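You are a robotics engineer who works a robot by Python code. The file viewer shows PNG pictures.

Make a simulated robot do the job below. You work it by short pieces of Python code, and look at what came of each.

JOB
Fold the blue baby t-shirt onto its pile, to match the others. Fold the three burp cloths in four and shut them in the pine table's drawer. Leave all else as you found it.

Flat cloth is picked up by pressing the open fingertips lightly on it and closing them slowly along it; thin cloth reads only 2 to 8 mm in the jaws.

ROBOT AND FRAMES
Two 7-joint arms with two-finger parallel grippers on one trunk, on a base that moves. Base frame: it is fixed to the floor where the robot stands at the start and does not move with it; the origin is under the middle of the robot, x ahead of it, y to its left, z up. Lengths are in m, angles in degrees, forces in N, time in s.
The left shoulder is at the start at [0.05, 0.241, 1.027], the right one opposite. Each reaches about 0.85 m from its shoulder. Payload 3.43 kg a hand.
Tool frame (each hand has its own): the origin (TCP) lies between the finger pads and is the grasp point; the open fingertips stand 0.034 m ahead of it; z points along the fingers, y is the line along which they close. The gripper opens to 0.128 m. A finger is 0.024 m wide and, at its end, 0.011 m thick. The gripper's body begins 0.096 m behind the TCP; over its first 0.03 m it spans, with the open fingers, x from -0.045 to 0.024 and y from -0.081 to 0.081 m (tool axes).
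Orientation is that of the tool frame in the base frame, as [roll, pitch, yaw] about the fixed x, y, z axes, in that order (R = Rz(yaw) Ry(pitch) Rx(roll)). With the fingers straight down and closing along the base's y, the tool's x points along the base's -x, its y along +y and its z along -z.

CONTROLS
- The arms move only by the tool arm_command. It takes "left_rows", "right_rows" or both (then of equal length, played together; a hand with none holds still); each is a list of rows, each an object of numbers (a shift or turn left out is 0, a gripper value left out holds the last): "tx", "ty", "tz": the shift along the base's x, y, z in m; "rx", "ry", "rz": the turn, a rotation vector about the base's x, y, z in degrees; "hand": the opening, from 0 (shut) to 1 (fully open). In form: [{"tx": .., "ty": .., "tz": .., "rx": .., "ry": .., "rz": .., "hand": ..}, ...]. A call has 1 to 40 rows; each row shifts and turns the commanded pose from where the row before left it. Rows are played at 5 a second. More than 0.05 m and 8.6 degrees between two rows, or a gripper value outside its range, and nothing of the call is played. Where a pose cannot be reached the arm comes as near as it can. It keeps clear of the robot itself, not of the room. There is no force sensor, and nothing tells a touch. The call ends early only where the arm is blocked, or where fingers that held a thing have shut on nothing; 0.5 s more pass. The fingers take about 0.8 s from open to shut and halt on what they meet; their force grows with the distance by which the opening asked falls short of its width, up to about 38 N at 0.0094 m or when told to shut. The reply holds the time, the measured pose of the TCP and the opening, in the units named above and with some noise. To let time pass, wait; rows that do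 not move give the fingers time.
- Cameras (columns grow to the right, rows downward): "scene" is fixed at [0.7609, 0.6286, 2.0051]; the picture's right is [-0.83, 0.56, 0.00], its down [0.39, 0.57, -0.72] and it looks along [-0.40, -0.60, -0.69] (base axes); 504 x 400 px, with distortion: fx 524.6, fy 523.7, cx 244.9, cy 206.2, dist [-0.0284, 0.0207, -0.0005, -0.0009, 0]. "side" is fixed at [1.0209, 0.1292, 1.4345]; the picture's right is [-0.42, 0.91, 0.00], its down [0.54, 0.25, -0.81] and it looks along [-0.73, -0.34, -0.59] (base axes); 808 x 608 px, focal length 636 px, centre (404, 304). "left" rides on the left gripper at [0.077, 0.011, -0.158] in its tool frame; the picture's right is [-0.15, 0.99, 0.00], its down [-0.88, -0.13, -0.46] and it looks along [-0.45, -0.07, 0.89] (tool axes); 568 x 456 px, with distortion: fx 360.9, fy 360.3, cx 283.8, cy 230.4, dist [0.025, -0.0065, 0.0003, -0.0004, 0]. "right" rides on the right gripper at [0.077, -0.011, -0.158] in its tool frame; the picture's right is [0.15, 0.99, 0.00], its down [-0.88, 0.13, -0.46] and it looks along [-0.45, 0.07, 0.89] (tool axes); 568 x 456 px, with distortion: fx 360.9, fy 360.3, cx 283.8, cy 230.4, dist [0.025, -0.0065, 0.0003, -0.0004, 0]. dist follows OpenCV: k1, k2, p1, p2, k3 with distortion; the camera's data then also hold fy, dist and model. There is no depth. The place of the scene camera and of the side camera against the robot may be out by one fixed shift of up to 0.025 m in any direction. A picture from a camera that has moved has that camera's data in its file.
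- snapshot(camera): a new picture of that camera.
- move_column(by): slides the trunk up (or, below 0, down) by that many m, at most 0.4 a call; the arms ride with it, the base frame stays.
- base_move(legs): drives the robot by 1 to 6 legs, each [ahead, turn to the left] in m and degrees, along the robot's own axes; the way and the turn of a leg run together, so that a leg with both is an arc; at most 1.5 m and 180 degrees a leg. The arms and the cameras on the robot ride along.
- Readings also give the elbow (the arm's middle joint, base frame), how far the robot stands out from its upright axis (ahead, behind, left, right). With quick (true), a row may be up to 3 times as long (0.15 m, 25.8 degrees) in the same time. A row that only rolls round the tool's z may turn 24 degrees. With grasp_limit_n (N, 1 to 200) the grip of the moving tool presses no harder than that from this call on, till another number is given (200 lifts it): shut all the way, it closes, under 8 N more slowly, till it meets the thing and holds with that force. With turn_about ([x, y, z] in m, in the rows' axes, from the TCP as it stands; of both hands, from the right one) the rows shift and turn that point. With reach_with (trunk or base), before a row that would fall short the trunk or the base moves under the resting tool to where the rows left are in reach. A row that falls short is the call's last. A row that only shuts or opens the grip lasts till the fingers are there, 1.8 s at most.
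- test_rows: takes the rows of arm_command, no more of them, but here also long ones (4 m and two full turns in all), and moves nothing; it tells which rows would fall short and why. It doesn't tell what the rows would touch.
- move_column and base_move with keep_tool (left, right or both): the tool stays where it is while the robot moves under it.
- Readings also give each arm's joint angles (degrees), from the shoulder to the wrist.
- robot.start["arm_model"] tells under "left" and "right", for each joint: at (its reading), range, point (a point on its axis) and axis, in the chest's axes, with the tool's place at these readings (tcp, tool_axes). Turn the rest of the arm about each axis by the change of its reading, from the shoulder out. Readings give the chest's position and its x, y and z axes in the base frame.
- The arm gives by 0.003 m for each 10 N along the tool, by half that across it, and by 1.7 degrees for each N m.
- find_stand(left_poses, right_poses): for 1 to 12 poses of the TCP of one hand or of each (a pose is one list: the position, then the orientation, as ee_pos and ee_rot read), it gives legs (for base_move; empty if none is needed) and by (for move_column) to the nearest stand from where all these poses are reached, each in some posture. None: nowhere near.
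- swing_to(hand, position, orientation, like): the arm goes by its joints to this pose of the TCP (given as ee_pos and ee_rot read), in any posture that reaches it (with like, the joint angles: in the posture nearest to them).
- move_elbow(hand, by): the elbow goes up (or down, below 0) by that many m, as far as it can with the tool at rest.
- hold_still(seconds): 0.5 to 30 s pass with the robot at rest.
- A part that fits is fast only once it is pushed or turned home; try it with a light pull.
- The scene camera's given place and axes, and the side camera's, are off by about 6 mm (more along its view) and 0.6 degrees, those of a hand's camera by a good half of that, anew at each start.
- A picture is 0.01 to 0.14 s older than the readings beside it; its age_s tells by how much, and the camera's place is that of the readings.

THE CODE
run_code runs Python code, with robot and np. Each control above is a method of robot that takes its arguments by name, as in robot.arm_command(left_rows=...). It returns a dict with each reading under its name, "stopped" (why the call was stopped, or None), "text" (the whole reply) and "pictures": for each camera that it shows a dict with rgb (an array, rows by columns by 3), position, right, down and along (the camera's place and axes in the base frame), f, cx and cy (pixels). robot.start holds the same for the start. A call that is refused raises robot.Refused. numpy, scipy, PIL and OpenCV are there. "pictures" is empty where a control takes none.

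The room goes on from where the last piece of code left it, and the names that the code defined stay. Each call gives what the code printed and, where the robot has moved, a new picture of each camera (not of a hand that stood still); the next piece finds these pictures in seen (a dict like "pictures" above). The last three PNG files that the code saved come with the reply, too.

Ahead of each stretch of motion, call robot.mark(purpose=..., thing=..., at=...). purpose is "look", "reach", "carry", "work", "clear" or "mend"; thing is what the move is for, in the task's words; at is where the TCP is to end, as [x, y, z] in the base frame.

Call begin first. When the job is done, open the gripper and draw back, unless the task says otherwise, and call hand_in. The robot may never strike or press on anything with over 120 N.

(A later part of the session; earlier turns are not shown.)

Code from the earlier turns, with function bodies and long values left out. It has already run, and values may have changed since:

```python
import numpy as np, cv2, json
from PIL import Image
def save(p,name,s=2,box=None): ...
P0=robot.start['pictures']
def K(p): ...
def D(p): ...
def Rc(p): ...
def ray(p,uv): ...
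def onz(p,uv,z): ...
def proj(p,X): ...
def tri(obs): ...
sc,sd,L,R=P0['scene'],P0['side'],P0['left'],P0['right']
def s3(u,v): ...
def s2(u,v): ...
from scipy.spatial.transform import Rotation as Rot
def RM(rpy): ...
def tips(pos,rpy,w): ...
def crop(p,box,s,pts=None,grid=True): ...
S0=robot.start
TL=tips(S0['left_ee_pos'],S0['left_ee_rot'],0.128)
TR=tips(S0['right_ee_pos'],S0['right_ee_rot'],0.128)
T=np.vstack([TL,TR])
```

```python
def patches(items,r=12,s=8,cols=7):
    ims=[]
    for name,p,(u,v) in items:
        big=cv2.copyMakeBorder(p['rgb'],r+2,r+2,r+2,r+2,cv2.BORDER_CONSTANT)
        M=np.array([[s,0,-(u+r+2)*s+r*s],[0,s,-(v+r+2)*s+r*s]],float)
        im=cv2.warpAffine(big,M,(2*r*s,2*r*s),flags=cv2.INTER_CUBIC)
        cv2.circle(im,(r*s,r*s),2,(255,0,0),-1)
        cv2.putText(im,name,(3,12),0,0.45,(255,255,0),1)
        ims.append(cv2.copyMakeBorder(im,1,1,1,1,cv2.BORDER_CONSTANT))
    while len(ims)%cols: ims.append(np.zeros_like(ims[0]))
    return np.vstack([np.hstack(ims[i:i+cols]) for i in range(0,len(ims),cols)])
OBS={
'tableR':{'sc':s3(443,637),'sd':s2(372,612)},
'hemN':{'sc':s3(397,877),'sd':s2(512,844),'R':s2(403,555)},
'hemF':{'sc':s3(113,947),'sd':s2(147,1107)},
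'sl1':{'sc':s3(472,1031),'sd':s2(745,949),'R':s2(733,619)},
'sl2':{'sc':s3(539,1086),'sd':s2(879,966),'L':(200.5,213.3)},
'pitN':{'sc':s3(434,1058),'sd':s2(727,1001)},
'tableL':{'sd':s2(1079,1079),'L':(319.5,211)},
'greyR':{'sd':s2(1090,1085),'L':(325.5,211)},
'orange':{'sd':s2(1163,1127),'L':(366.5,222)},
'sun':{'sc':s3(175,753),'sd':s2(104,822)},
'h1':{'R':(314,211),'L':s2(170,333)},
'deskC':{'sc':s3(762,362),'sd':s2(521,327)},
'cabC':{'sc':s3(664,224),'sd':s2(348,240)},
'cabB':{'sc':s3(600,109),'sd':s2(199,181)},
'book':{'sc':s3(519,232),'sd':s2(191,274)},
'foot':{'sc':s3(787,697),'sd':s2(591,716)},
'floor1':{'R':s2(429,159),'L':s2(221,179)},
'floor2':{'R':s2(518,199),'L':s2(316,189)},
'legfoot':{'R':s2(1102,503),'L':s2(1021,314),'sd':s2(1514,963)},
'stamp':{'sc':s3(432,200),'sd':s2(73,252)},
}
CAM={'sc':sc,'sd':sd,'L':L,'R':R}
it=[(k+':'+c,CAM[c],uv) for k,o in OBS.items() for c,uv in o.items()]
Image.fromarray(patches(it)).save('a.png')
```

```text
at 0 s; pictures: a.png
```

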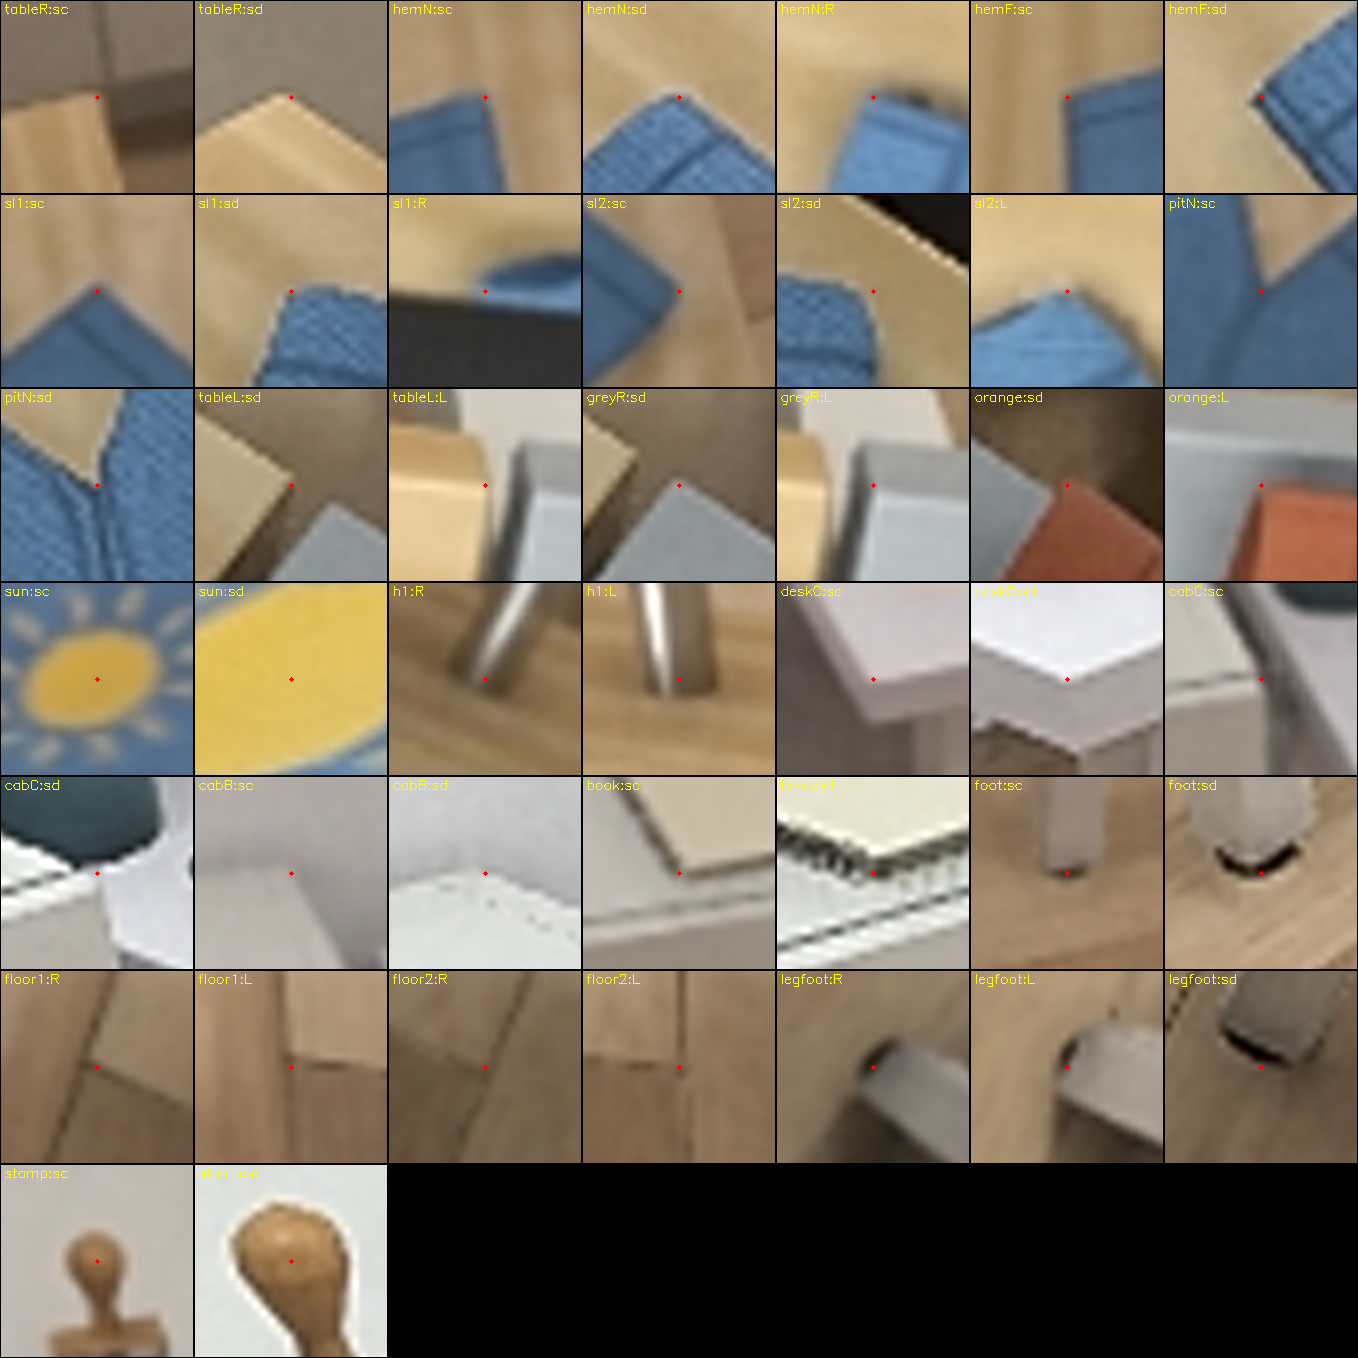

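```python
from scipy.optimize import least_squares
cor={'tableR':{'sc':(.3,-.9),'sd':(-1,-.8)},'hemN':{'sc':(0,-.9),'sd':(0,-.8),'R':(-.3,-1)},'hemF':{'sc':(-.3,0),'sd':(-.7,0)},
'sl1':{'sc':(0,-1),'sd':(.5,-.5),'R':(-1.3,.5)},'sl2':{'sc':(.2,0),'sd':(-.5,0),'L':(0,-.3)},'pitN':{'sc':(.3,-.2)},
'tableL':{'sd':(.3,-1.2)},'greyR':{'sd':(0,-.6),'L':(-.3,.5)},'orange':{'sd':(0,-1)},'sun':{'sc':(-.7,0)},'deskC':{'sc':(-.5,.3)},
'floor1':{'R':(-1.5,-.7),'L':(-.3,-.8)},'floor2':{'R':(0,.4),'L':(.5,.4)},'stamp':{'sc':(-.2,0),'sd':(0,0)},'cabB':{'sc':(-.7,-1),'sd':(0,-.3)},'book':{'sc':(.3,-.3),'sd':(.5,-2)},'cabC':{'sc':(-.3,0),'sd':(0,.5)}}
O2={k:{c:np.array(uv)+np.array(cor.get(k,{}).get(c,(0,0))) for c,uv in o.items()} for k,o in OBS.items() if k not in('legfoot',)}
known=[('sd',TR[0],(306.5,290.2),1.2),('sd',TR[7],(392.8,313.3),1.2),('sd',TR[4],(385.8,312),1.2),('sd',TL[0],(500.2,348.3),1.5),('sd',TL[7],(623,382.5),1.5),
('sc',TR[0],(174.3,240.4),1),('sc',TR[7],(198.3,272.5),1),('sc',TL[7],(239.6,364.8),1),('sc',TL[6],(247.8,360),1.2),
('L',TL[0],(179.3,230),1),('L',TL[1],(169,195.2),1),('L',TL[4],(395.3,201),1),('L',TL[5],(394.6,162.8),1),
('R',TR[0],(173.4,198.5),1),('R',TR[1],(173.6,160),1),('R',TR[4],(384.7,226.5),1),('R',TR[5],(395.7,192),1)]
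def adj(p,x):
    q=dict(p);Rn=Rc(p)@Rot.from_rotvec(np.radians(x[3:6])).as_matrix().T
    q['position']=np.array(p['position'])+x[:3];q['right'],q['down'],q['along']=Rn;return q
names=list(O2);cams=['sc','sd','L','R']
X0=np.array([tri([(CAM[c],uv) for c,uv in O2[k].items()])[0] for k in names])
def res(x,verbose=False):
    cs={c:adj(CAM[c],x[6*i:6*i+6]) for i,c in enumerate(cams)}
    sh=x[24:27];zt=x[27];X=x[28:].reshape(-1,3);r=[]
    for i,c in enumerate(cams):
        if c in('sc','sd'): r+=list((x[6*i:6*i+3]-sh)/0.006)+list(x[6*i+3:6*i+6]/0.5)
        else: r+=list(x[6*i:6*i+3]/0.003)+list(x[6*i+3:6*i+6]/0.35)
    r+=list(sh/0.013)
    for k,Xk in zip(names,X):
        for c,uv in O2[k].items():
            e=proj(cs[c],Xk)[0]-uv;r+=list(e/0.7)
            if verbose: print(k,c,e.round(1),Xk)
        if k in('tableR','tableL'): r.append((Xk[2]-zt)/0.0005)
        if k in('hemN','hemF','sl1','sl2','pitN'): r.append((Xk[2]-zt-0.006)/0.003)
        if k in('floor1','floor2','foot'): r.append(Xk[2]/0.003)
    for c,Xk,uv,s in known:
        e=proj(cs[c],Xk)[0]-uv;r+=list(e/s)
        if verbose: print(c,e.round(1))
    return np.array(r)
x0=np.r_[np.zeros(27),0.75,X0.ravel()]
sol=least_squares(res,x0,loss='soft_l1');x=sol.x;res(x,True)
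print(x[:24].reshape(4,6),x[24:28])
cov=np.linalg.inv(sol.jac.T@sol.jac);print(np.sqrt(cov[27,27]))
CORR={c:x[6*i:6*i+6] for i,c in enumerate(cams)}
```

```text
tableR sc [ 0.1 -0.2] [ 0.337  -0.6033  0.7564]
tableR sd [0.  0.2] [ 0.337  -0.6033  0.7564]
hemN sc [0.3 0.3] [ 0.5238 -0.3182  0.7633]
hemN sd [0.5 0.2] [ 0.5238 -0.3182  0.7633]
hemN R [-0.6  0.1] [ 0.5238 -0.3182  0.7633]
hemF sc [-0.4  0.1] [ 0.7829 -0.3912  0.7614]
hemF sd [ 0.1 -0.1] [ 0.7829 -0.3912  0.7614]
sl1 sc [-0.3 -0.2] [ 0.5404 -0.1269  0.7652]
sl1 sd [-0.8  0.2] [ 0.5404 -0.1269  0.7652]
sl1 R [ 0.9 -0.4] [ 0.5404 -0.1269  0.7652]
sl2 sc [ 0.4 -0.2] [ 0.5155 -0.0436  0.7623]
sl2 sd [0.1 0.2] [ 0.5155 -0.0436  0.7623]
sl2 L [-0.1  0.1] [ 0.5155 -0.0436  0.7623]
pitN sc [ 0.1 -0.2] [ 0.5798 -0.1193  0.7628]
pitN sd [0.  0.1] [ 0.5798 -0.1193  0.7628]
tableL sd [-0.1 -0.2] [0.5359 0.0938 0.7563]
tableL L [0.2 0.1] [0.5359 0.0938 0.7563]
greyR sd [-0.3 -0.1] [0.5377 0.1005 0.7554]
greyR L [ 0.3 -0.1] [0.5377 0.1005 0.7554]
orange sd [0.1 0. ] [0.5535 0.1458 0.7655]
orange L [-0.1  0. ] [0.5535 0.1458 0.7655]
sun sc [0. 0.] [ 0.6572 -0.5441  0.8117]
sun sd [-0. -0.] [ 0.6572 -0.5441  0.8117]
h1 R [ 0. -0.] [ 0.4597 -0.1971  0.6884]
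h1 L [-0.  0.] [ 0.4597 -0.1971  0.6884]
deskC sc [-0.1 -0.2] [-0.2687 -0.8638  0.7403]
deskC sd [0.1 0.1] [-0.2687 -0.8638  0.7403]
cabC sc [0.2 0.3] [-0.2982 -1.1627  0.8017]
cabC sd [-0.1 -0.1] [-0.2982 -1.1627  0.8017]
cabB sc [0.1 0.1] [-0.4075 -1.5478  0.8031]
cabB sd [-0.1 -0. ] [-0.4075 -1.5478  0.8031]
book sc [-0. -0.] [-0.1043 -1.247   0.8134]
book sd [0. 0.] [-0.1043 -1.247   0.8134]
foot sc [-0.3 -0.1] [-0.3435 -0.8853 -0.0004]
foot sd [ 0.2 -0.1] [-0.3435 -0.8853 -0.0004]
floor1 R [-0.1 -0. ] [ 0.3988 -0.4429  0.0002]
floor1 L [ 0.1 -0. ] [ 0.3988 -0.4429  0.0002]
floor2 R [0.1 0.1] [ 0.4349 -0.3092 -0.0002]
floor2 L [-0.1 -0. ] [ 0.4349 -0.3092 -0.0002]
stamp sc [-0. -0.] [-0.007  -1.3266  0.8573]
stamp sd [0. 0.] [-0.007  -1.3266  0.8573]
sd [-0.1 -0.4]
sd [-0.4  0.3]
sd [-0.5 -0.4]
sd [ 1.5 -0.2]
sd [ 1.1 -0.2]
sc [-0.3  0.1]
sc [0.1 0.1]
sc [-0.2  0.5]
sc [ 0.8 -0.2]
L [0.9 0.7]
L [-0.5 -1.4]
L [-0.5  0.9]
L [ 0.  -0.9]
R [-0.   0.4]
R [ 0.2 -0.6]
R [-0.4  1.5]
R [ 0.  -0.3]
[[-0.0069  0.0042 -0.0073  0.0356 -0.29    0.6273]
 [-0.006   0.0009 -0.0082  0.0676  0.4764 -0.2176]
 [-0.0009  0.      0.0002  0.1394 -0.1804  0.0677]
 [ 0.0001 -0.0001  0.005  -0.0091 -0.0281  0.1133]] [-0.0059  0.0023 -0.0071  0.7564]
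0.0017745235611362523
at 0 s; pictures: none, as the robot has not moved
```

```python
ZT=0.7564
TH=np.radians(-15.92);O=np.array([0.5359,0.0938,0.])
EU=np.array([np.cos(TH),np.sin(TH),0]);EV=np.array([-np.sin(TH),np.cos(TH),0]);EZ=np.array([0,0,1.])
def W(u,v,z): return O+u*EU+v*EV+z*EZ
def Tb(X): X=np.array(X)-O; return np.array([X@EU,X@EV,X[2]])
def fix(p,name):
    if name in('scene','side'): return adj(p,CORR['sc' if name=='scene' else 'sd'])
    c='L' if name=='left' else 'R';p0=CAM[c];x=CORR[c]
    A=Rc(p).T@Rc(p0)
    return adj(p,np.r_[A@x[:3],A@x[3:]])
def ortho(p,z,ur,vr,res=0.001,grid=0.05):
    us=np.arange(ur[1],ur[0],-res);vs=np.arange(vr[1],vr[0],-res)
    U,V=np.meshgrid(us,vs,indexing='ij')
    X=O+U[...,None]*EU+V[...,None]*EV+z*EZ
    Xc=(X-np.array(p['position']))@Rc(p).T
    ok=Xc[...,2]>0.02;zz=np.where(ok,Xc[...,2],1)
    a=Xc[...,0]/zz;b=Xc[...,1]/zz;r2=a*a+b*b;d=D(p);ok&=r2<1.3
    f=1+d[0]*r2+d[1]*r2*r2
    a2=a*f+2*d[2]*a*b+d[3]*(r2+2*a*a);b2=b*f+d[2]*(r2+2*b*b)+2*d[3]*a*b
    mx=np.where(ok,p['f']*a2+p['cx'],-10).astype(np.float32);my=np.where(ok,p.get('fy',p['f'])*b2+p['cy'],-10).astype(np.float32)
    im=cv2.remap(np.ascontiguousarray(p['rgb']),mx,my,cv2.INTER_CUBIC)
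    if grid:
        ov=im.copy()
        for u in np.arange(np.ceil(ur[0]/grid)*grid,ur[1],grid):
            y=int(round((ur[1]-u)/res));cv2.line(ov,(0,y),(im.shape[1],y),(255,255,255),1);cv2.putText(im,'%.2f'%u,(2,y-2),0,0.4,(255,0,0),1);cv2.putText(ov,'%.2f'%u,(2,y-2),0,0.4,(255,0,0),1)
        for v in np.arange(np.ceil(vr[0]/grid)*grid,vr[1],grid):
            xx=int(round((vr[1]-v)/res));cv2.line(ov,(xx,0),(xx,im.shape[0]),(255,255,255),1);cv2.putText(im,'%.2f'%v,(xx-16,12),0,0.4,(255,0,0),1);cv2.putText(ov,'%.2f'%v,(xx-16,12),0,0.4,(255,0,0),1)
        im=cv2.addWeighted(im,0.75,ov,0.25,0)
    return im
def sv(im,n): Image.fromarray(im).save(n)
scf,sdf,Lf,Rf=fix(sc,'scene'),fix(sd,'side'),fix(L,'left'),fix(R,'right')
sv(ortho(scf,0.762,(-0.1,0.65),(-0.85,0.2),0.0008),'a.png')
sv(ortho(sdf,0.762,(-0.1,0.65),(-0.85,0.2),0.0008),'b.png')
sv(np.hstack([ortho(scf,0.811,(0.1,0.45),(-0.75,-0.45),0.0005),ortho(sdf,0.811,(0.1,0.45),(-0.75,-0.45),0.0005)]),'c.png')
for k,Xk in zip(names,x[28:].reshape(-1,3)): print(k,Tb(Xk))
print('robot',Tb([0,0,0]),Tb(S0['left_ee_pos']),Tb(S0['right_ee_pos']))
```

```text
tableR [-0.0001 -0.7249  0.7564]
hemN [ 0.1014 -0.3996  0.7633]
hemF [ 0.3705 -0.3986  0.7614]
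sl1 [ 0.0649 -0.211   0.7652]
sl2 [ 0.0181 -0.1378  0.7623]
pitN [ 0.1006 -0.1929  0.7628]
tableL [-0.      0.      0.7563]
greyR [-0.0001  0.007   0.7554]
orange [0.0026 0.0548 0.7655]
sun [ 0.2916 -0.5801  0.8117]
h1 [ 0.0065 -0.3006  0.6884]
deskC [-0.5111 -1.1416  0.7403]
cabC [-0.4575 -1.4371  0.8017]
cabB [-0.4569 -1.8374  0.8031]
book [-0.2479 -1.465   0.8134]
foot [-0.5772 -1.1827 -0.0004]
floor1 [ 0.0154 -0.5538  0.0002]
floor2 [ 0.0135 -0.4152 -0.0002]
stamp [-0.1325 -1.5149  0.8573]
robot [-0.4896 -0.2372  0.    ] [-0.0884 -0.0556  0.9847] [-0.0722 -0.3777  0.931 ]
at 0 s; pictures: a.png, b.png, c.png
```

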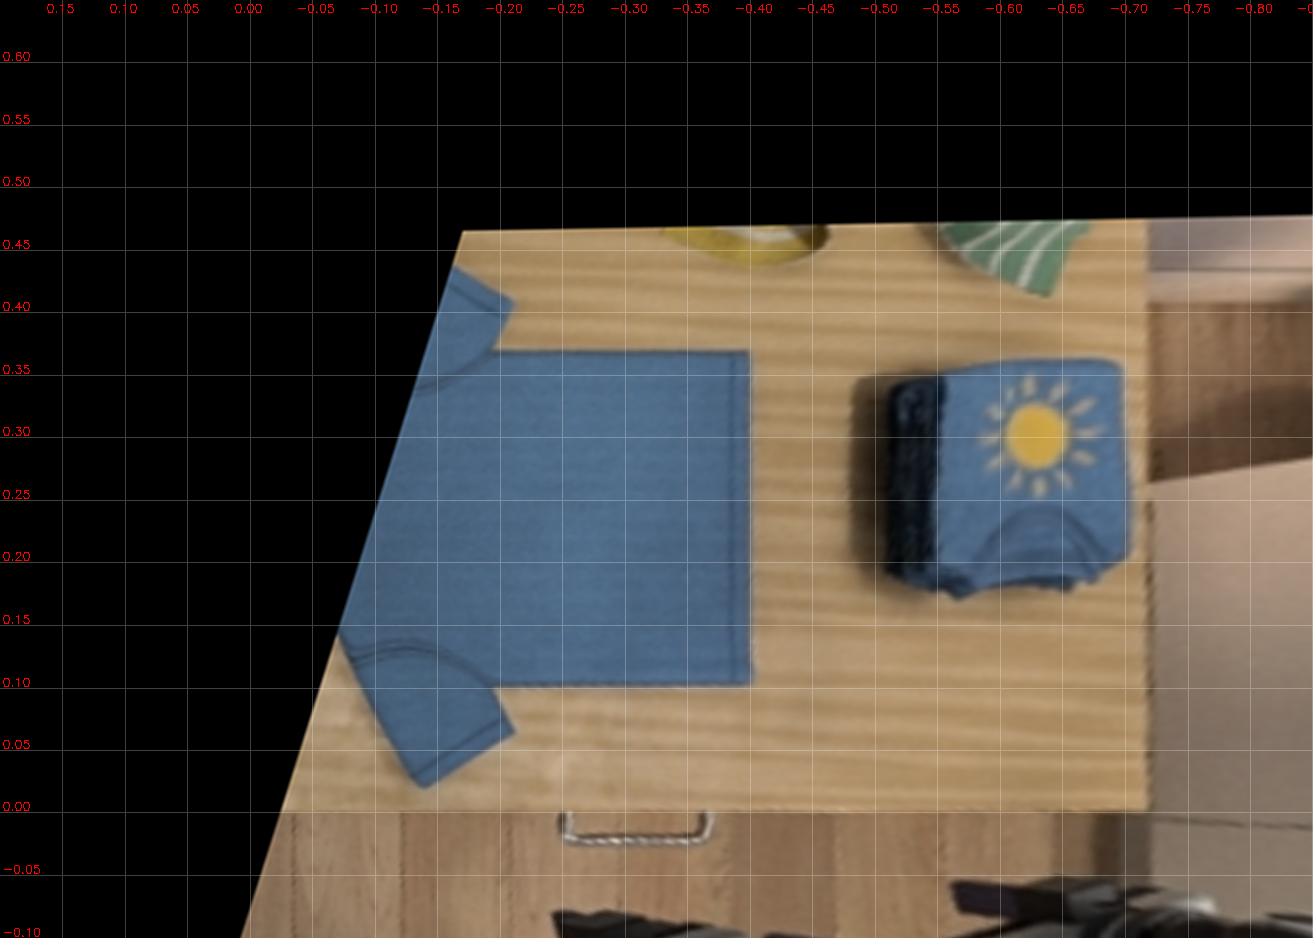

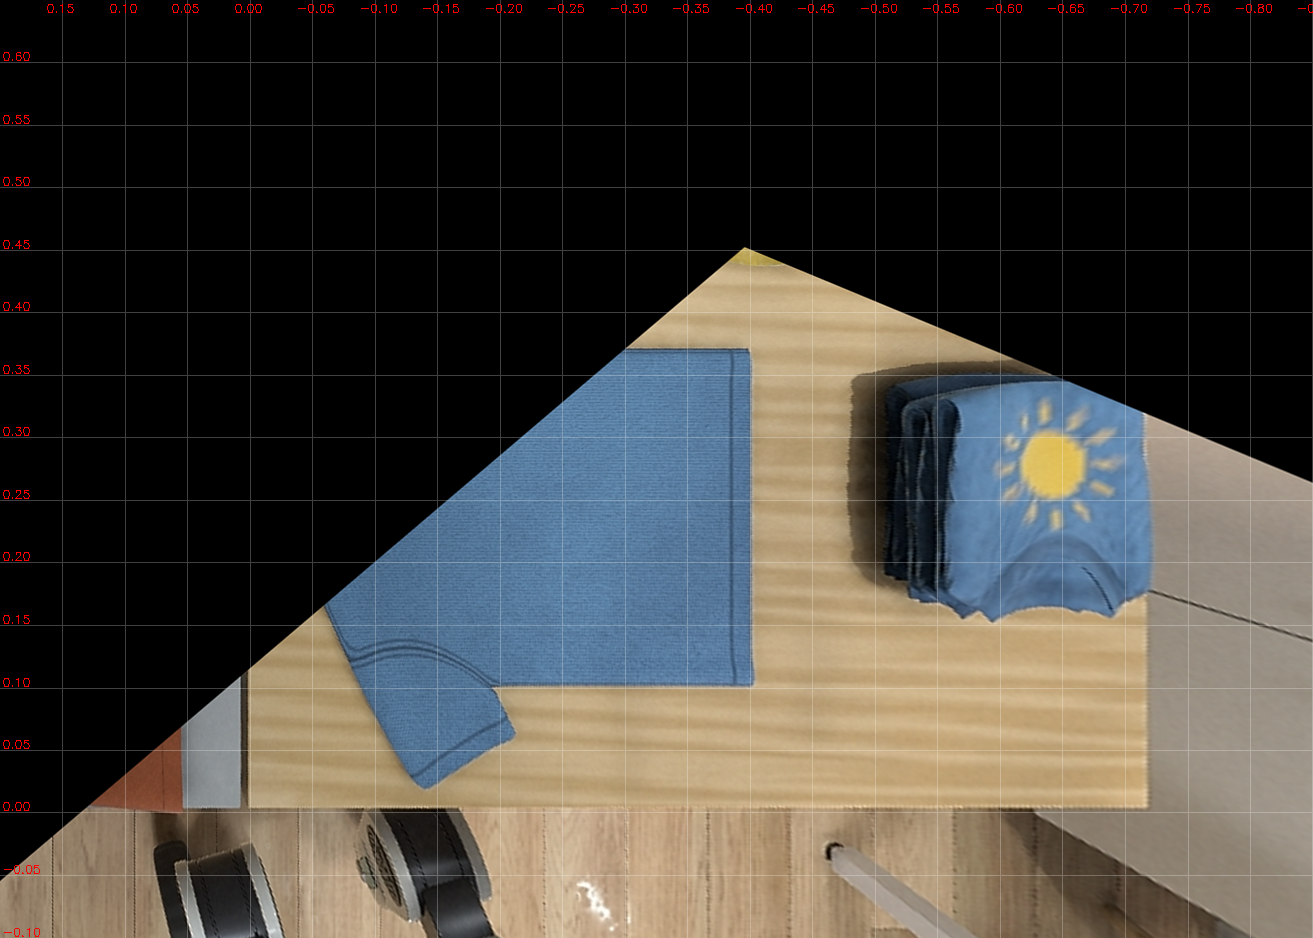

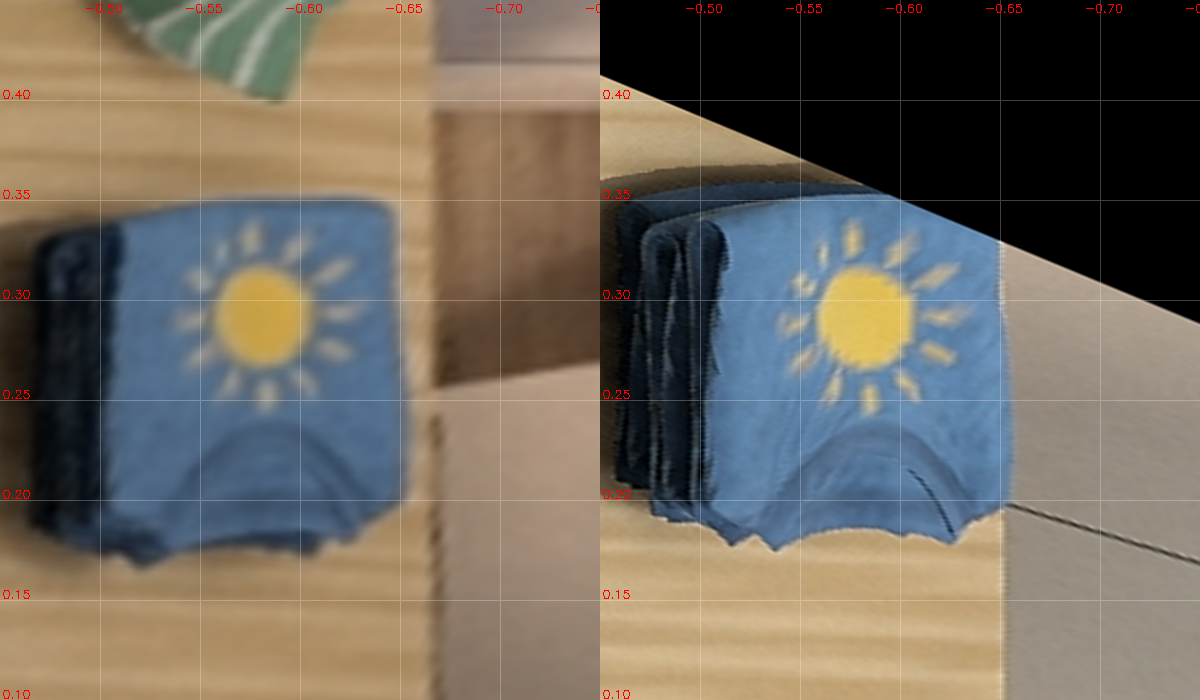

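```python
print('bar',tri([(scf,s3(893,720)),(sdf,s2(1068,384))]))
print('plate',tri([(scf,s3(866,632)),(sdf,s2(1012,286))]))
print('knob',tri([(scf,s3(870,826)),(sdf,s2(963,546))]))
print('hub',tri([(scf,s3(848,1080)),(sdf,s2(976,938))]))
for n,p,uv in [('wheelL',sdf,s2(1210,1110)),('wheelR',sdf,s2(900,975)),('legR',Rf,s2(322,140)),('legL',Rf,s2(742,335)),('legL',Lf,s2(577,247)),('legG',Lf,s2(607,252)),('legR',Lf,s2(128,195)),('foot',Lf,s2(1021,314)),('footsd',sdf,s2(1514,963))]:
    X=onz(p,uv,0);print(n,X,Tb(X))
def onu(p,uv,u):
    o,d=ray(p,uv);t=(u-(o-O)@EU)/(d@EU);return Tb(o+t*d)
print('drawer',onu(Lf,(252,177),0.005),onu(Lf,(250,196),0.005),onu(Lf,(319,205),0.0),onu(Rf,(221.5,173),0.0065),onu(Rf,(314,211),0.0065))
print('bar',Tb(tri([(Rf,(323,187)),(Lf,s2(163,288)),(scf,(184,321.5))])[0]),Tb(tri([(Rf,(231,151)),(scf,(176.3,292))])[0]))
print(robot.find_stand.__doc__, robot.arm_command.__doc__)
```

```text
bar (array([ 0.1498, -0.0476,  1.0083]), [0.001, 0.001])
plate (array([ 0.1467, -0.097 ,  1.0733]), [0.0027, 0.0027])
knob (array([ 0.1244, -0.1077,  0.8155]), [0.0219, 0.0219])
hub (array([ 0.1453, -0.0677,  0.3727]), [0.0014, 0.0014])
wheelL [-0.0256  0.2125  0.    ] [-0.5725 -0.0399  0.    ]
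wheelR [-0.0568 -0.2106  0.    ] [-0.4865 -0.4553  0.    ]
legR [ 0.3983 -0.5853  0.    ] [ 0.054  -0.6908  0.    ]
legL [0.5819 0.06   0.    ] [ 0.0535 -0.0199  0.    ]
legL [0.572  0.0616 0.    ] [ 0.0435 -0.021   0.    ]
legG [0.5862 0.1066 0.    ] [0.0449 0.0261 0.    ]
legR [ 0.4035 -0.5865  0.    ] [ 0.0593 -0.6905  0.    ]
foot [0.7813 0.7506 0.    ] [0.0558 0.6989 0.    ]
footsd [-0.4292  0.5556  0.    ] [-1.0547  0.1794  0.    ]
drawer [ 0.005  -0.0874  0.6514] [ 0.005  -0.0844  0.7236] [0.     0.0008 0.7376] [ 0.0065 -0.4208  0.6917] [ 0.0065 -0.3006  0.6885]
bar [-0.0239 -0.3039  0.6866] [-0.0232 -0.4188  0.6865]
None None
at 0 s; pictures: none, as the robot has not moved
```

```python
AM=robot.start['arm_model']
def fk(h,q):
    m=AM[h];Rr=np.eye(3);t=np.zeros(3);pts=[];axs=[]
    for i in range(7):
        a=np.array(m['axis'][i]);a=a/np.linalg.norm(a);p=np.array(m['point'][i])
        pts.append(Rr@p+t);axs.append(Rr@a)
        Ri=Rot.from_rotvec(a*np.radians(q[i]-m['at'][i])).as_matrix()
        t=Rr@(p-Ri@p)+t;Rr=Rr@Ri
    return Rr@np.array(m['tcp'])+t,Rr@np.array(m['tool_axes']).T,np.array(pts),np.array(axs)
def ik(h,pos,Rm,q0,it=60):
    q=np.array(q0,float);rg=np.array(AM[h]['range']);mid=rg.mean(1);half=(rg[:,1]-rg[:,0])/2
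    for k in range(it):
        p,Rr,pts,axs=fk(h,q)
        e=np.r_[pos-p,0.3*Rot.from_matrix(Rm@Rr.T).as_rotvec()]
        J=np.vstack([np.cross(axs,p-pts).T,0.3*axs.T])
        Jp=J.T@np.linalg.inv(J@J.T+1e-4*np.eye(6))
        g=-((q-mid)/half)**5*0.05
        dq=Jp@e+(np.eye(7)-Jp@J)@g*(k<it-10)
        dq*=min(1,0.3/max(1e-9,np.abs(dq).max()))
        q=np.clip(q+np.degrees(dq),rg[:,0]+2,rg[:,1]-2)
    p,Rr,pts,axs=fk(h,q)
    return q,np.linalg.norm(pos-p),np.degrees(Rot.from_matrix(Rm@Rr.T).magnitude()),pts
RD=np.diag([-1.,1,-1])
RT=Rot.from_euler('z',TH).as_matrix()
def ori(yaw=0,tu=0,tv=0):
    # table axes: yaw about z, then the fingers lean toward +u by tu and toward +v by tv
    return RT@Rot.from_rotvec(np.radians([tv,-tu,0])).as_matrix()@Rot.from_euler('z',yaw,degrees=True).as_matrix()@RD
def tryp(h,stand,seq,q=None):
    su,sv_,hd,cz=stand
    Rb=RT@Rot.from_euler('z',hd,degrees=True).as_matrix();c=W(su,sv_,cz)
    q=AM[h]['at'] if q is None else q
    for (u,v,z,yaw,tu,tv) in seq:
        q,e,a,pts=ik(h,Rb.T@(W(u,v,z)-c),Rb.T@ori(yaw,tu,tv),q)
        print(h,(u,v,z,yaw,tu,tv),'err %.3f %.1f'%(e,a),q.round(0),'elb',pts[3].round(2),'wr',pts[5].round(2))
for h in('left','right'):
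    p=np.array(AM[h]['point']);print(np.linalg.norm(p[3]-p[1]),np.linalg.norm(p[5]-p[3]))
st=(-0.24,-0.25,0,1.027)
for yaw in(0,90,-90):
    tryp('left',st,[(0.04,-0.15,0.79,yaw,0,0),(0.16,-0.15,0.9,yaw,-20,0),(0.28,-0.15,0.80,yaw,-40,0),(0.43,-0.15,0.79,yaw,0,0),(0.19,-0.15,0.8,yaw,45,0)])
    tryp('right',st,[(0.11,-0.38,0.79,yaw,0,0),(0.16,-0.38,0.85,yaw,-20,0),(0.21,-0.38,0.80,yaw,-45,0),(0.36,-0.38,0.79,yaw,0,0),(0.26,-0.38,0.8,yaw,45,0)])
```

```text
0.3106763267453766 0.3006816755307845
0.3105599620041193 0.3006248492723115
left (0.04, -0.15, 0.79, 0, 0, 0) err 0.000 0.0 [ 106.   32. -105.  135.  -85.   76.  -80.] elb [0.31 0.39 0.07] wr [ 0.28  0.1  -0.  ]
left (0.16, -0.15, 0.9, 0, -20, 0) err 0.000 0.0 [ 110.   25. -101.   89.  -54.   98. -117.] elb [0.32 0.36 0.1 ] wr [0.48 0.1  0.09]
left (0.28, -0.15, 0.8, 0, -40, 0) err 0.011 8.7 [  90.   -3. -109.   21.  -56.  111. -154.] elb [ 0.36  0.21 -0.  ] wr [ 0.64  0.11 -0.03]
left (0.43, -0.15, 0.79, 0, 0, 0) err 0.024 1.5 [  93.   -3. -108.   21.  -71.   85. -157.] elb [0.36 0.21 0.01] wr [ 0.64  0.11 -0.  ]
left (0.19, -0.15, 0.8, 0, 45, 0) err 0.000 0.0 [ 107.   26. -120.  137. -138.   83.  -59.] elb [0.33 0.36 0.08] wr [ 0.26  0.1  -0.06]
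right (0.11, -0.38, 0.79, 0, 0, 0) err 0.000 0.0 [ 103.   39. -104.  124.  -85.   79.  -96.] elb [ 0.3  -0.42  0.05] wr [ 0.35 -0.13 -0.  ]
right (0.16, -0.38, 0.85, 0, -20, 0) err 0.000 0.0 [ 104.   31. -101.   94.  -60.   95. -119.] elb [ 0.32 -0.38  0.06] wr [ 0.48 -0.13  0.04]
right (0.21, -0.38, 0.8, 0, -45, 0) err 0.004 1.0 [  93.    9. -114.   44.  -46.  113. -146.] elb [ 0.36 -0.27  0.01] wr [ 0.62 -0.13 -0.06]
right (0.36, -0.38, 0.79, 0, 0, 0) err 0.000 0.0 [  96.   14. -104.   54.  -77.   83. -142.] elb [ 0.35 -0.3   0.03] wr [ 0.6  -0.13 -0.  ]
right (0.26, -0.38, 0.8, 0, 45, 0) err 0.000 0.0 [  99.   37. -113.  127. -141.   76.  -78.] elb [ 0.31 -0.41  0.03] wr [ 0.33 -0.13 -0.06]
left (0.04, -0.15, 0.79, 90, 0, 0) err 0.000 0.0 [ 112.   31. -111.  135.  -83.   70.   10.] elb [0.31 0.38 0.1 ] wr [ 0.28  0.1  -0.  ]
left (0.16, -0.15, 0.9, 90, -20, 0) err 0.000 0.0 [ 113.   25. -105.   89.  -52.   96.  -29.] elb [0.32 0.35 0.11] wr [0.48 0.1  0.09]
left (0.28, -0.15, 0.8, 90, -40, 0) err 0.011 8.7 [  91.   -3. -112.   21.  -52.  111.  -64.] elb [ 0.36  0.21 -0.  ] wr [ 0.64  0.11 -0.03]
left (0.43, -0.15, 0.79, 90, 0, 0) err 0.025 1.6 [  94.   -3. -111.   21.  -68.   85.  -67.] elb [0.36 0.21 0.01] wr [ 0.64  0.11 -0.  ]
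left (0.19, -0.15, 0.8, 90, 45, 0) err 0.000 0.0 [ 109.   25. -122.  137. -138.   82.   32.] elb [0.33 0.36 0.08] wr [ 0.26  0.1  -0.06]
right (0.11, -0.38, 0.79, 90, 0, 0) err 0.000 15.9 [  93.   40.  -94.  124.  -89.   87. -170.] elb [ 0.3  -0.43  0.01] wr [ 0.35 -0.13 -0.  ]
right (0.16, -0.38, 0.85, 90, -20, 0) err 0.024 31.5 [  77.   27.  -64.   92.  -80.  113. -170.] elb [ 0.33 -0.37 -0.05] wr [ 0.49 -0.13  0.04]
right (0.21, -0.38, 0.8, 90, -45, 0) err 0.079 72.7 [  80.    2.  -77.   21.  -76.  113. -170.] elb [ 0.36 -0.23 -0.05] wr [ 0.65 -0.16 -0.08]
right (0.36, -0.38, 0.79, 90, 0, 0) err 0.000 60.8 [  90.   15.  -90.   55.  -90.   90. -170.] elb [ 0.35 -0.3   0.  ] wr [ 0.6  -0.13 -0.  ]
right (0.26, -0.38, 0.8, 90, 45, 0) err 0.000 0.0 [ 111.   32. -125.  127. -138.   69. -159.] elb [ 0.31 -0.39  0.09] wr [ 0.33 -0.13 -0.06]
left (0.04, -0.15, 0.79, -90, 0, 0) err 0.000 0.0 [  99.   33.  -99.  135.  -87.   82. -169.] elb [0.32 0.4  0.04] wr [ 0.28  0.1  -0.  ]
left (0.16, -0.15, 0.9, -90, -20, 0) err 0.033 27.9 [  84.   22.  -64.   87.  -74.  113. -170.] elb [ 0.34  0.34 -0.02] wr [0.49 0.1  0.09]
left (0.28, -0.15, 0.8, -90, -40, 0) err 0.025 70.8 [  84.   -1.  -76.   21.  -82.  113. -170.] elb [ 0.36  0.22 -0.03] wr [ 0.64  0.12 -0.04]
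left (0.43, -0.15, 0.79, -90, 0, 0) err 0.019 84.2 [  90.   -9.  -87.    7.  -92.   89. -170.] elb [ 0.35  0.17 -0.  ] wr [ 0.65  0.11 -0.  ]
left (0.19, -0.15, 0.8, -90, 45, 0) err 0.296 78.1 [ 104.  -21.  -90.    4.  -93.   86. -170.] elb [0.32 0.11 0.07] wr [0.6  0.   0.14]
right (0.11, -0.38, 0.79, -90, 0, 0) err 0.000 0.0 [ 106.   38. -107.  124.  -84.   77.   -7.] elb [ 0.3  -0.42  0.06] wr [ 0.35 -0.13 -0.  ]
right (0.16, -0.38, 0.85, -90, -20, 0) err 0.000 0.0 [ 107.   30. -104.   94.  -59.   93.  -30.] elb [ 0.32 -0.38  0.07] wr [ 0.48 -0.13  0.04]
right (0.21, -0.38, 0.8, -90, -45, 0) err 0.002 0.5 [  93.    8. -116.   44.  -45.  113.  -56.] elb [ 0.36 -0.27  0.01] wr [ 0.62 -0.13 -0.06]
right (0.36, -0.38, 0.79, -90, 0, 0) err 0.000 0.0 [  98.   14. -107.   54.  -75.   82.  -52.] elb [ 0.35 -0.3   0.04] wr [ 0.6  -0.13 -0.  ]
right (0.26, -0.38, 0.8, -90, 45, 0) err 0.000 0.0 [ 100.   37. -114.  127. -141.   76.   13.] elb [ 0.31 -0.41  0.04] wr [ 0.33 -0.13 -0.06]
at 0 s; pictures: none, as the robot has not moved
```

```python
from scipy.interpolate import PchipInterpolator
LAST=robot.start
def pose2par(pos,rpy,hand,guess=None):
    Rm=RM(rpy)
    A=RT.T@Rm@RD.T
    zc=A@np.array([0,0,-1.]);ax=np.cross([0,0,-1.],zc);s=np.linalg.norm(ax);ang=np.degrees(np.arctan2(s,-zc[2]))
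    rv=ax/s*ang if s>1e-9 else np.zeros(3)
    Y=Rot.from_rotvec(np.radians(rv)).as_matrix().T@A
    yaw=np.degrees(np.arctan2(Y[1,0],Y[0,0]))
    if guess is not None: yaw+=360*round((guess-yaw)/360)
    return np.r_[Tb(pos),yaw,-rv[1],rv[0],hand]
CMD={}
def meas(h,r=None):
    r=r or LAST
    return pose2par(r[h+'_ee_pos'],r[h+'_ee_rot'],r[h+'_width']/0.128,CMD[h][3] if h in CMD else None)
def sync(hs=('left','right')):
    for h in hs:
        m=meas(h)
        if h in CMD: m[6]=CMD[h][6]
        CMD[h]=m
sync()
def dense(h,keys,N=None):
    ts=[0]+[k[0] for k in keys];vals=[CMD[h].copy()]
    for k in keys:
        v=list(k[1:])+[None]*(8-len(k));vals.append(np.array([p if a is None else a for a,p in zip(v,vals[-1])],float))
    f=PchipInterpolator(ts,np.array(vals),axis=0)
    N=N or ts[-1]
    return np.array([f(min(t,ts[-1])) for t in range(1,N+1)])
def torows(h,Q):
    rows=[];a=CMD[h]
    for b in Q:
        d=W(*b[:3])-W(*a[:3]);rv=Rot.from_matrix(ori(*b[3:6])@ori(*a[3:6]).T).as_rotvec(degrees=True)
        assert np.linalg.norm(d)<0.0499 and np.linalg.norm(rv)<8.58,(h,len(rows),np.linalg.norm(d),np.linalg.norm(rv))
        rows.append(dict(tx=float(d[0]),ty=float(d[1]),tz=float(d[2]),rx=float(rv[0]),ry=float(rv[1]),rz=float(rv[2]),hand=float(np.clip(b[6],0,1))));a=b
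    return rows
def report(r):
    global LAST
    LAST=r
    print('t',r['t'],'stopped',r['stopped'])
    if r['stopped']: print(r['text'])
    for h in('left','right'):
        m=meas(h);print(h,'uvz',m[:3].round(4),'ang',m[3:6].round(1),'w',r[h+'_width'],'d',((m-CMD[h])[:3]*1000).round(1),'q',r[h+'_joint angles'])
    b=r['robot x, y, heading'];print('base',Tb([b[0],b[1],0])[:2],round(b[2]-np.degrees(TH),1),'chest z',r['chest position'][2])
def mk(left=None,right=None):
    Q={}
    N=max([len(k) if isinstance(k,np.ndarray) else k[-1][0] for k in(left,right) if k is not None])
    for h,k in(('left',left),('right',right)):
        if k is None: continue
        Q[h]=np.vstack([k]+[k[-1]]*(N-len(k))) if isinstance(k,np.ndarray) else dense(h,k,N)
    return Q,{h+'_rows':torows(h,q) for h,q in Q.items()}
def test(left=None,right=None):
    Q,rows=mk(left,right);r=robot.test_rows(**rows);print(r['text'] if isinstance(r,dict) else r);return r
PICS=[]
def go(left=None,right=None,**kw):
    Q,rows=mk(left,right)
    r=robot.arm_command(**rows,**kw)
    for h in Q: CMD[h]=Q[h][-1].copy()
    report(r);PICS.append(r['pictures']);return r
def mark(p,thing,q): robot.mark(purpose=p,thing=thing,at=[float(a) for a in W(*q[:3])])
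print(CMD)
lk=[(8,-0.09,-0.03,1.12,45,18,18,1)];rk=[(8,-0.07,-0.36,1.10,0,25,0,1)]
test(lk,rk)
```

```text
{'left': array([-0.0884, -0.0556,  0.9847, 15.9202, -0.1649, -0.151 ,  1.    ]), 'right': array([-0.0722, -0.3777,  0.931 , 15.82  , -0.0273,  0.0962,  1.    ])}
every row is in reach
at 0 s; pictures: scene, side
```

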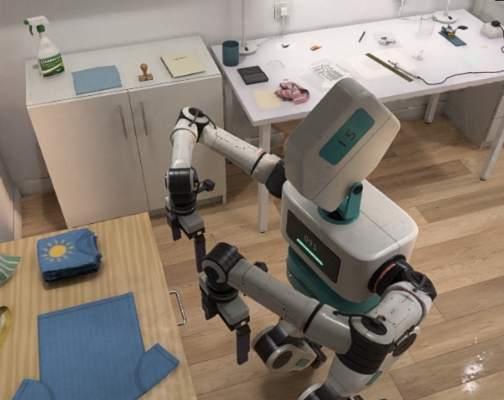

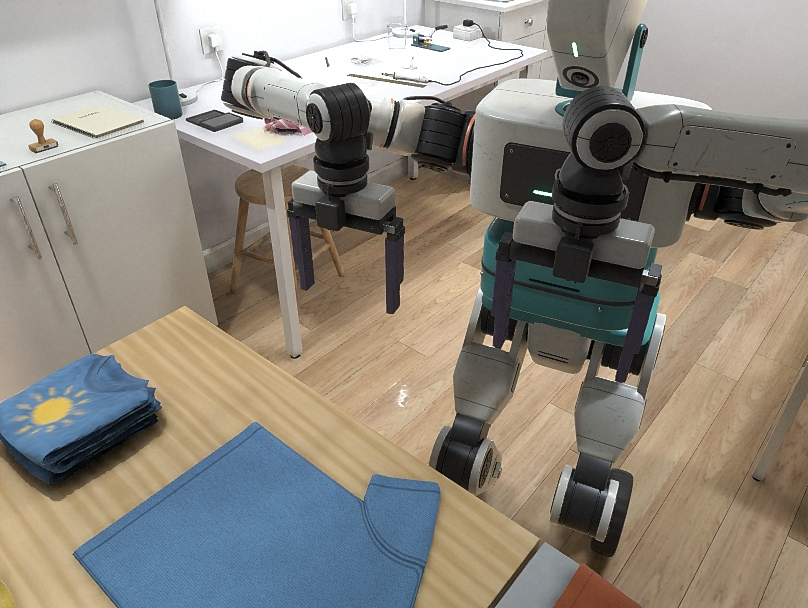

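```python
lk=[(8,-0.07,-0.02,1.12,45,20,20,1)];rk=[(8,-0.06,-0.36,1.10,0,25,0,1)]
mark('look','burp cloths and blue baby t-shirt',lk[0][1:])
r=go(lk,rk)
save(r['pictures']['left'],'a.png',2.4);save(r['pictures']['right'],'b.png',2.4)
```

```text
t 2.1 stopped None
left uvz [-0.0699 -0.0203  1.1199] ang [45.  19.8 19.8] w 0.128 d [ 0.1 -0.3 -0.1] q [139.9, 15.9, -98.7, 83.9, -71.4, 103.2, -88.1]
right uvz [-0.0592 -0.3598  1.0998] ang [-0.1 25.   0.1] w 0.128 d [ 0.8  0.2 -0.2] q [142.5, 50.1, -92.1, 112.8, -68.4, 106.8, -101.4]
base [-0.4902 -0.2361] 15.7 chest z 1.0275
Traceback (most recent call last):
  File "code10", line 5, in <module>
    save(r['pictures']['left'],'a.png',2.4);save(r['pictures']['right'],'b.png',2.4)
         ~~~~~~~~~~~~~^^^^^^^^
KeyError: 'left'
at 2 s; pictures: scene, right, left, side
```

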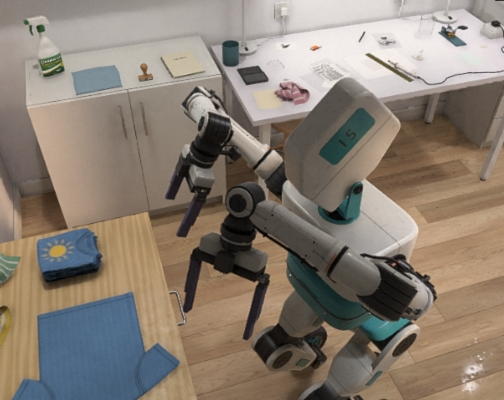

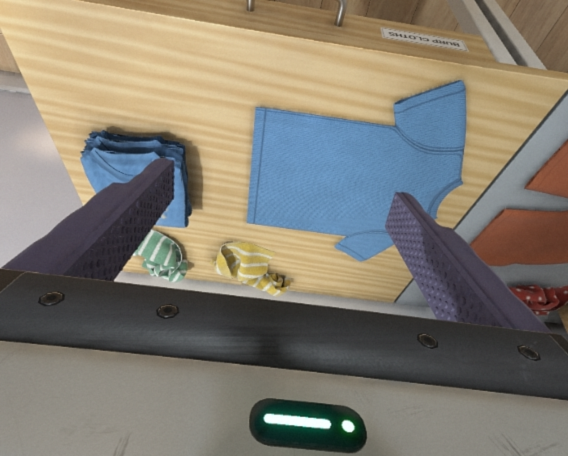

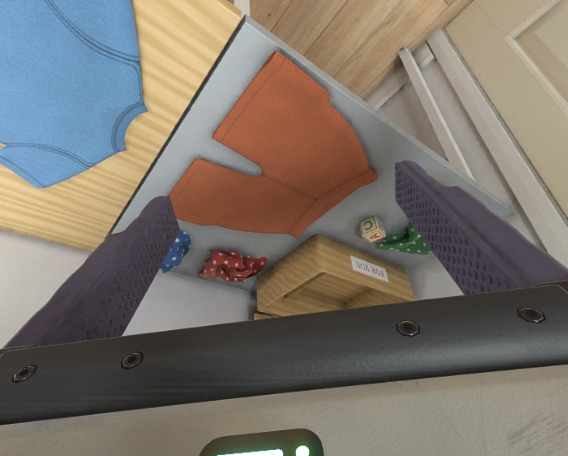

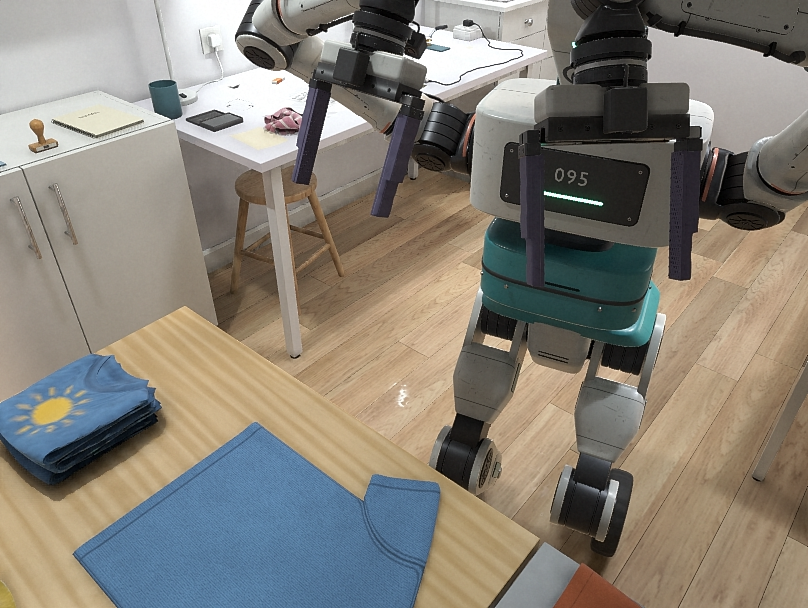

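```python
P1=dict(seen)
save(P1['left'],'a.png',4,(140,170,480,340));save(P1['right'],'b.png',5,(60,110,340,310))
L1=fix(P1['left'],'left');R1=fix(P1['right'],'right')
a=ortho(L1,0.762,(-0.05,0.8),(-0.8,0.8),0.0011);b=ortho(R1,0.762,(-0.05,0.8),(-0.8,0.8),0.0011)
sv(np.vstack([a,b]),'c.png')
```

```text
at 2 s; pictures: a.png, b.png, c.png
```

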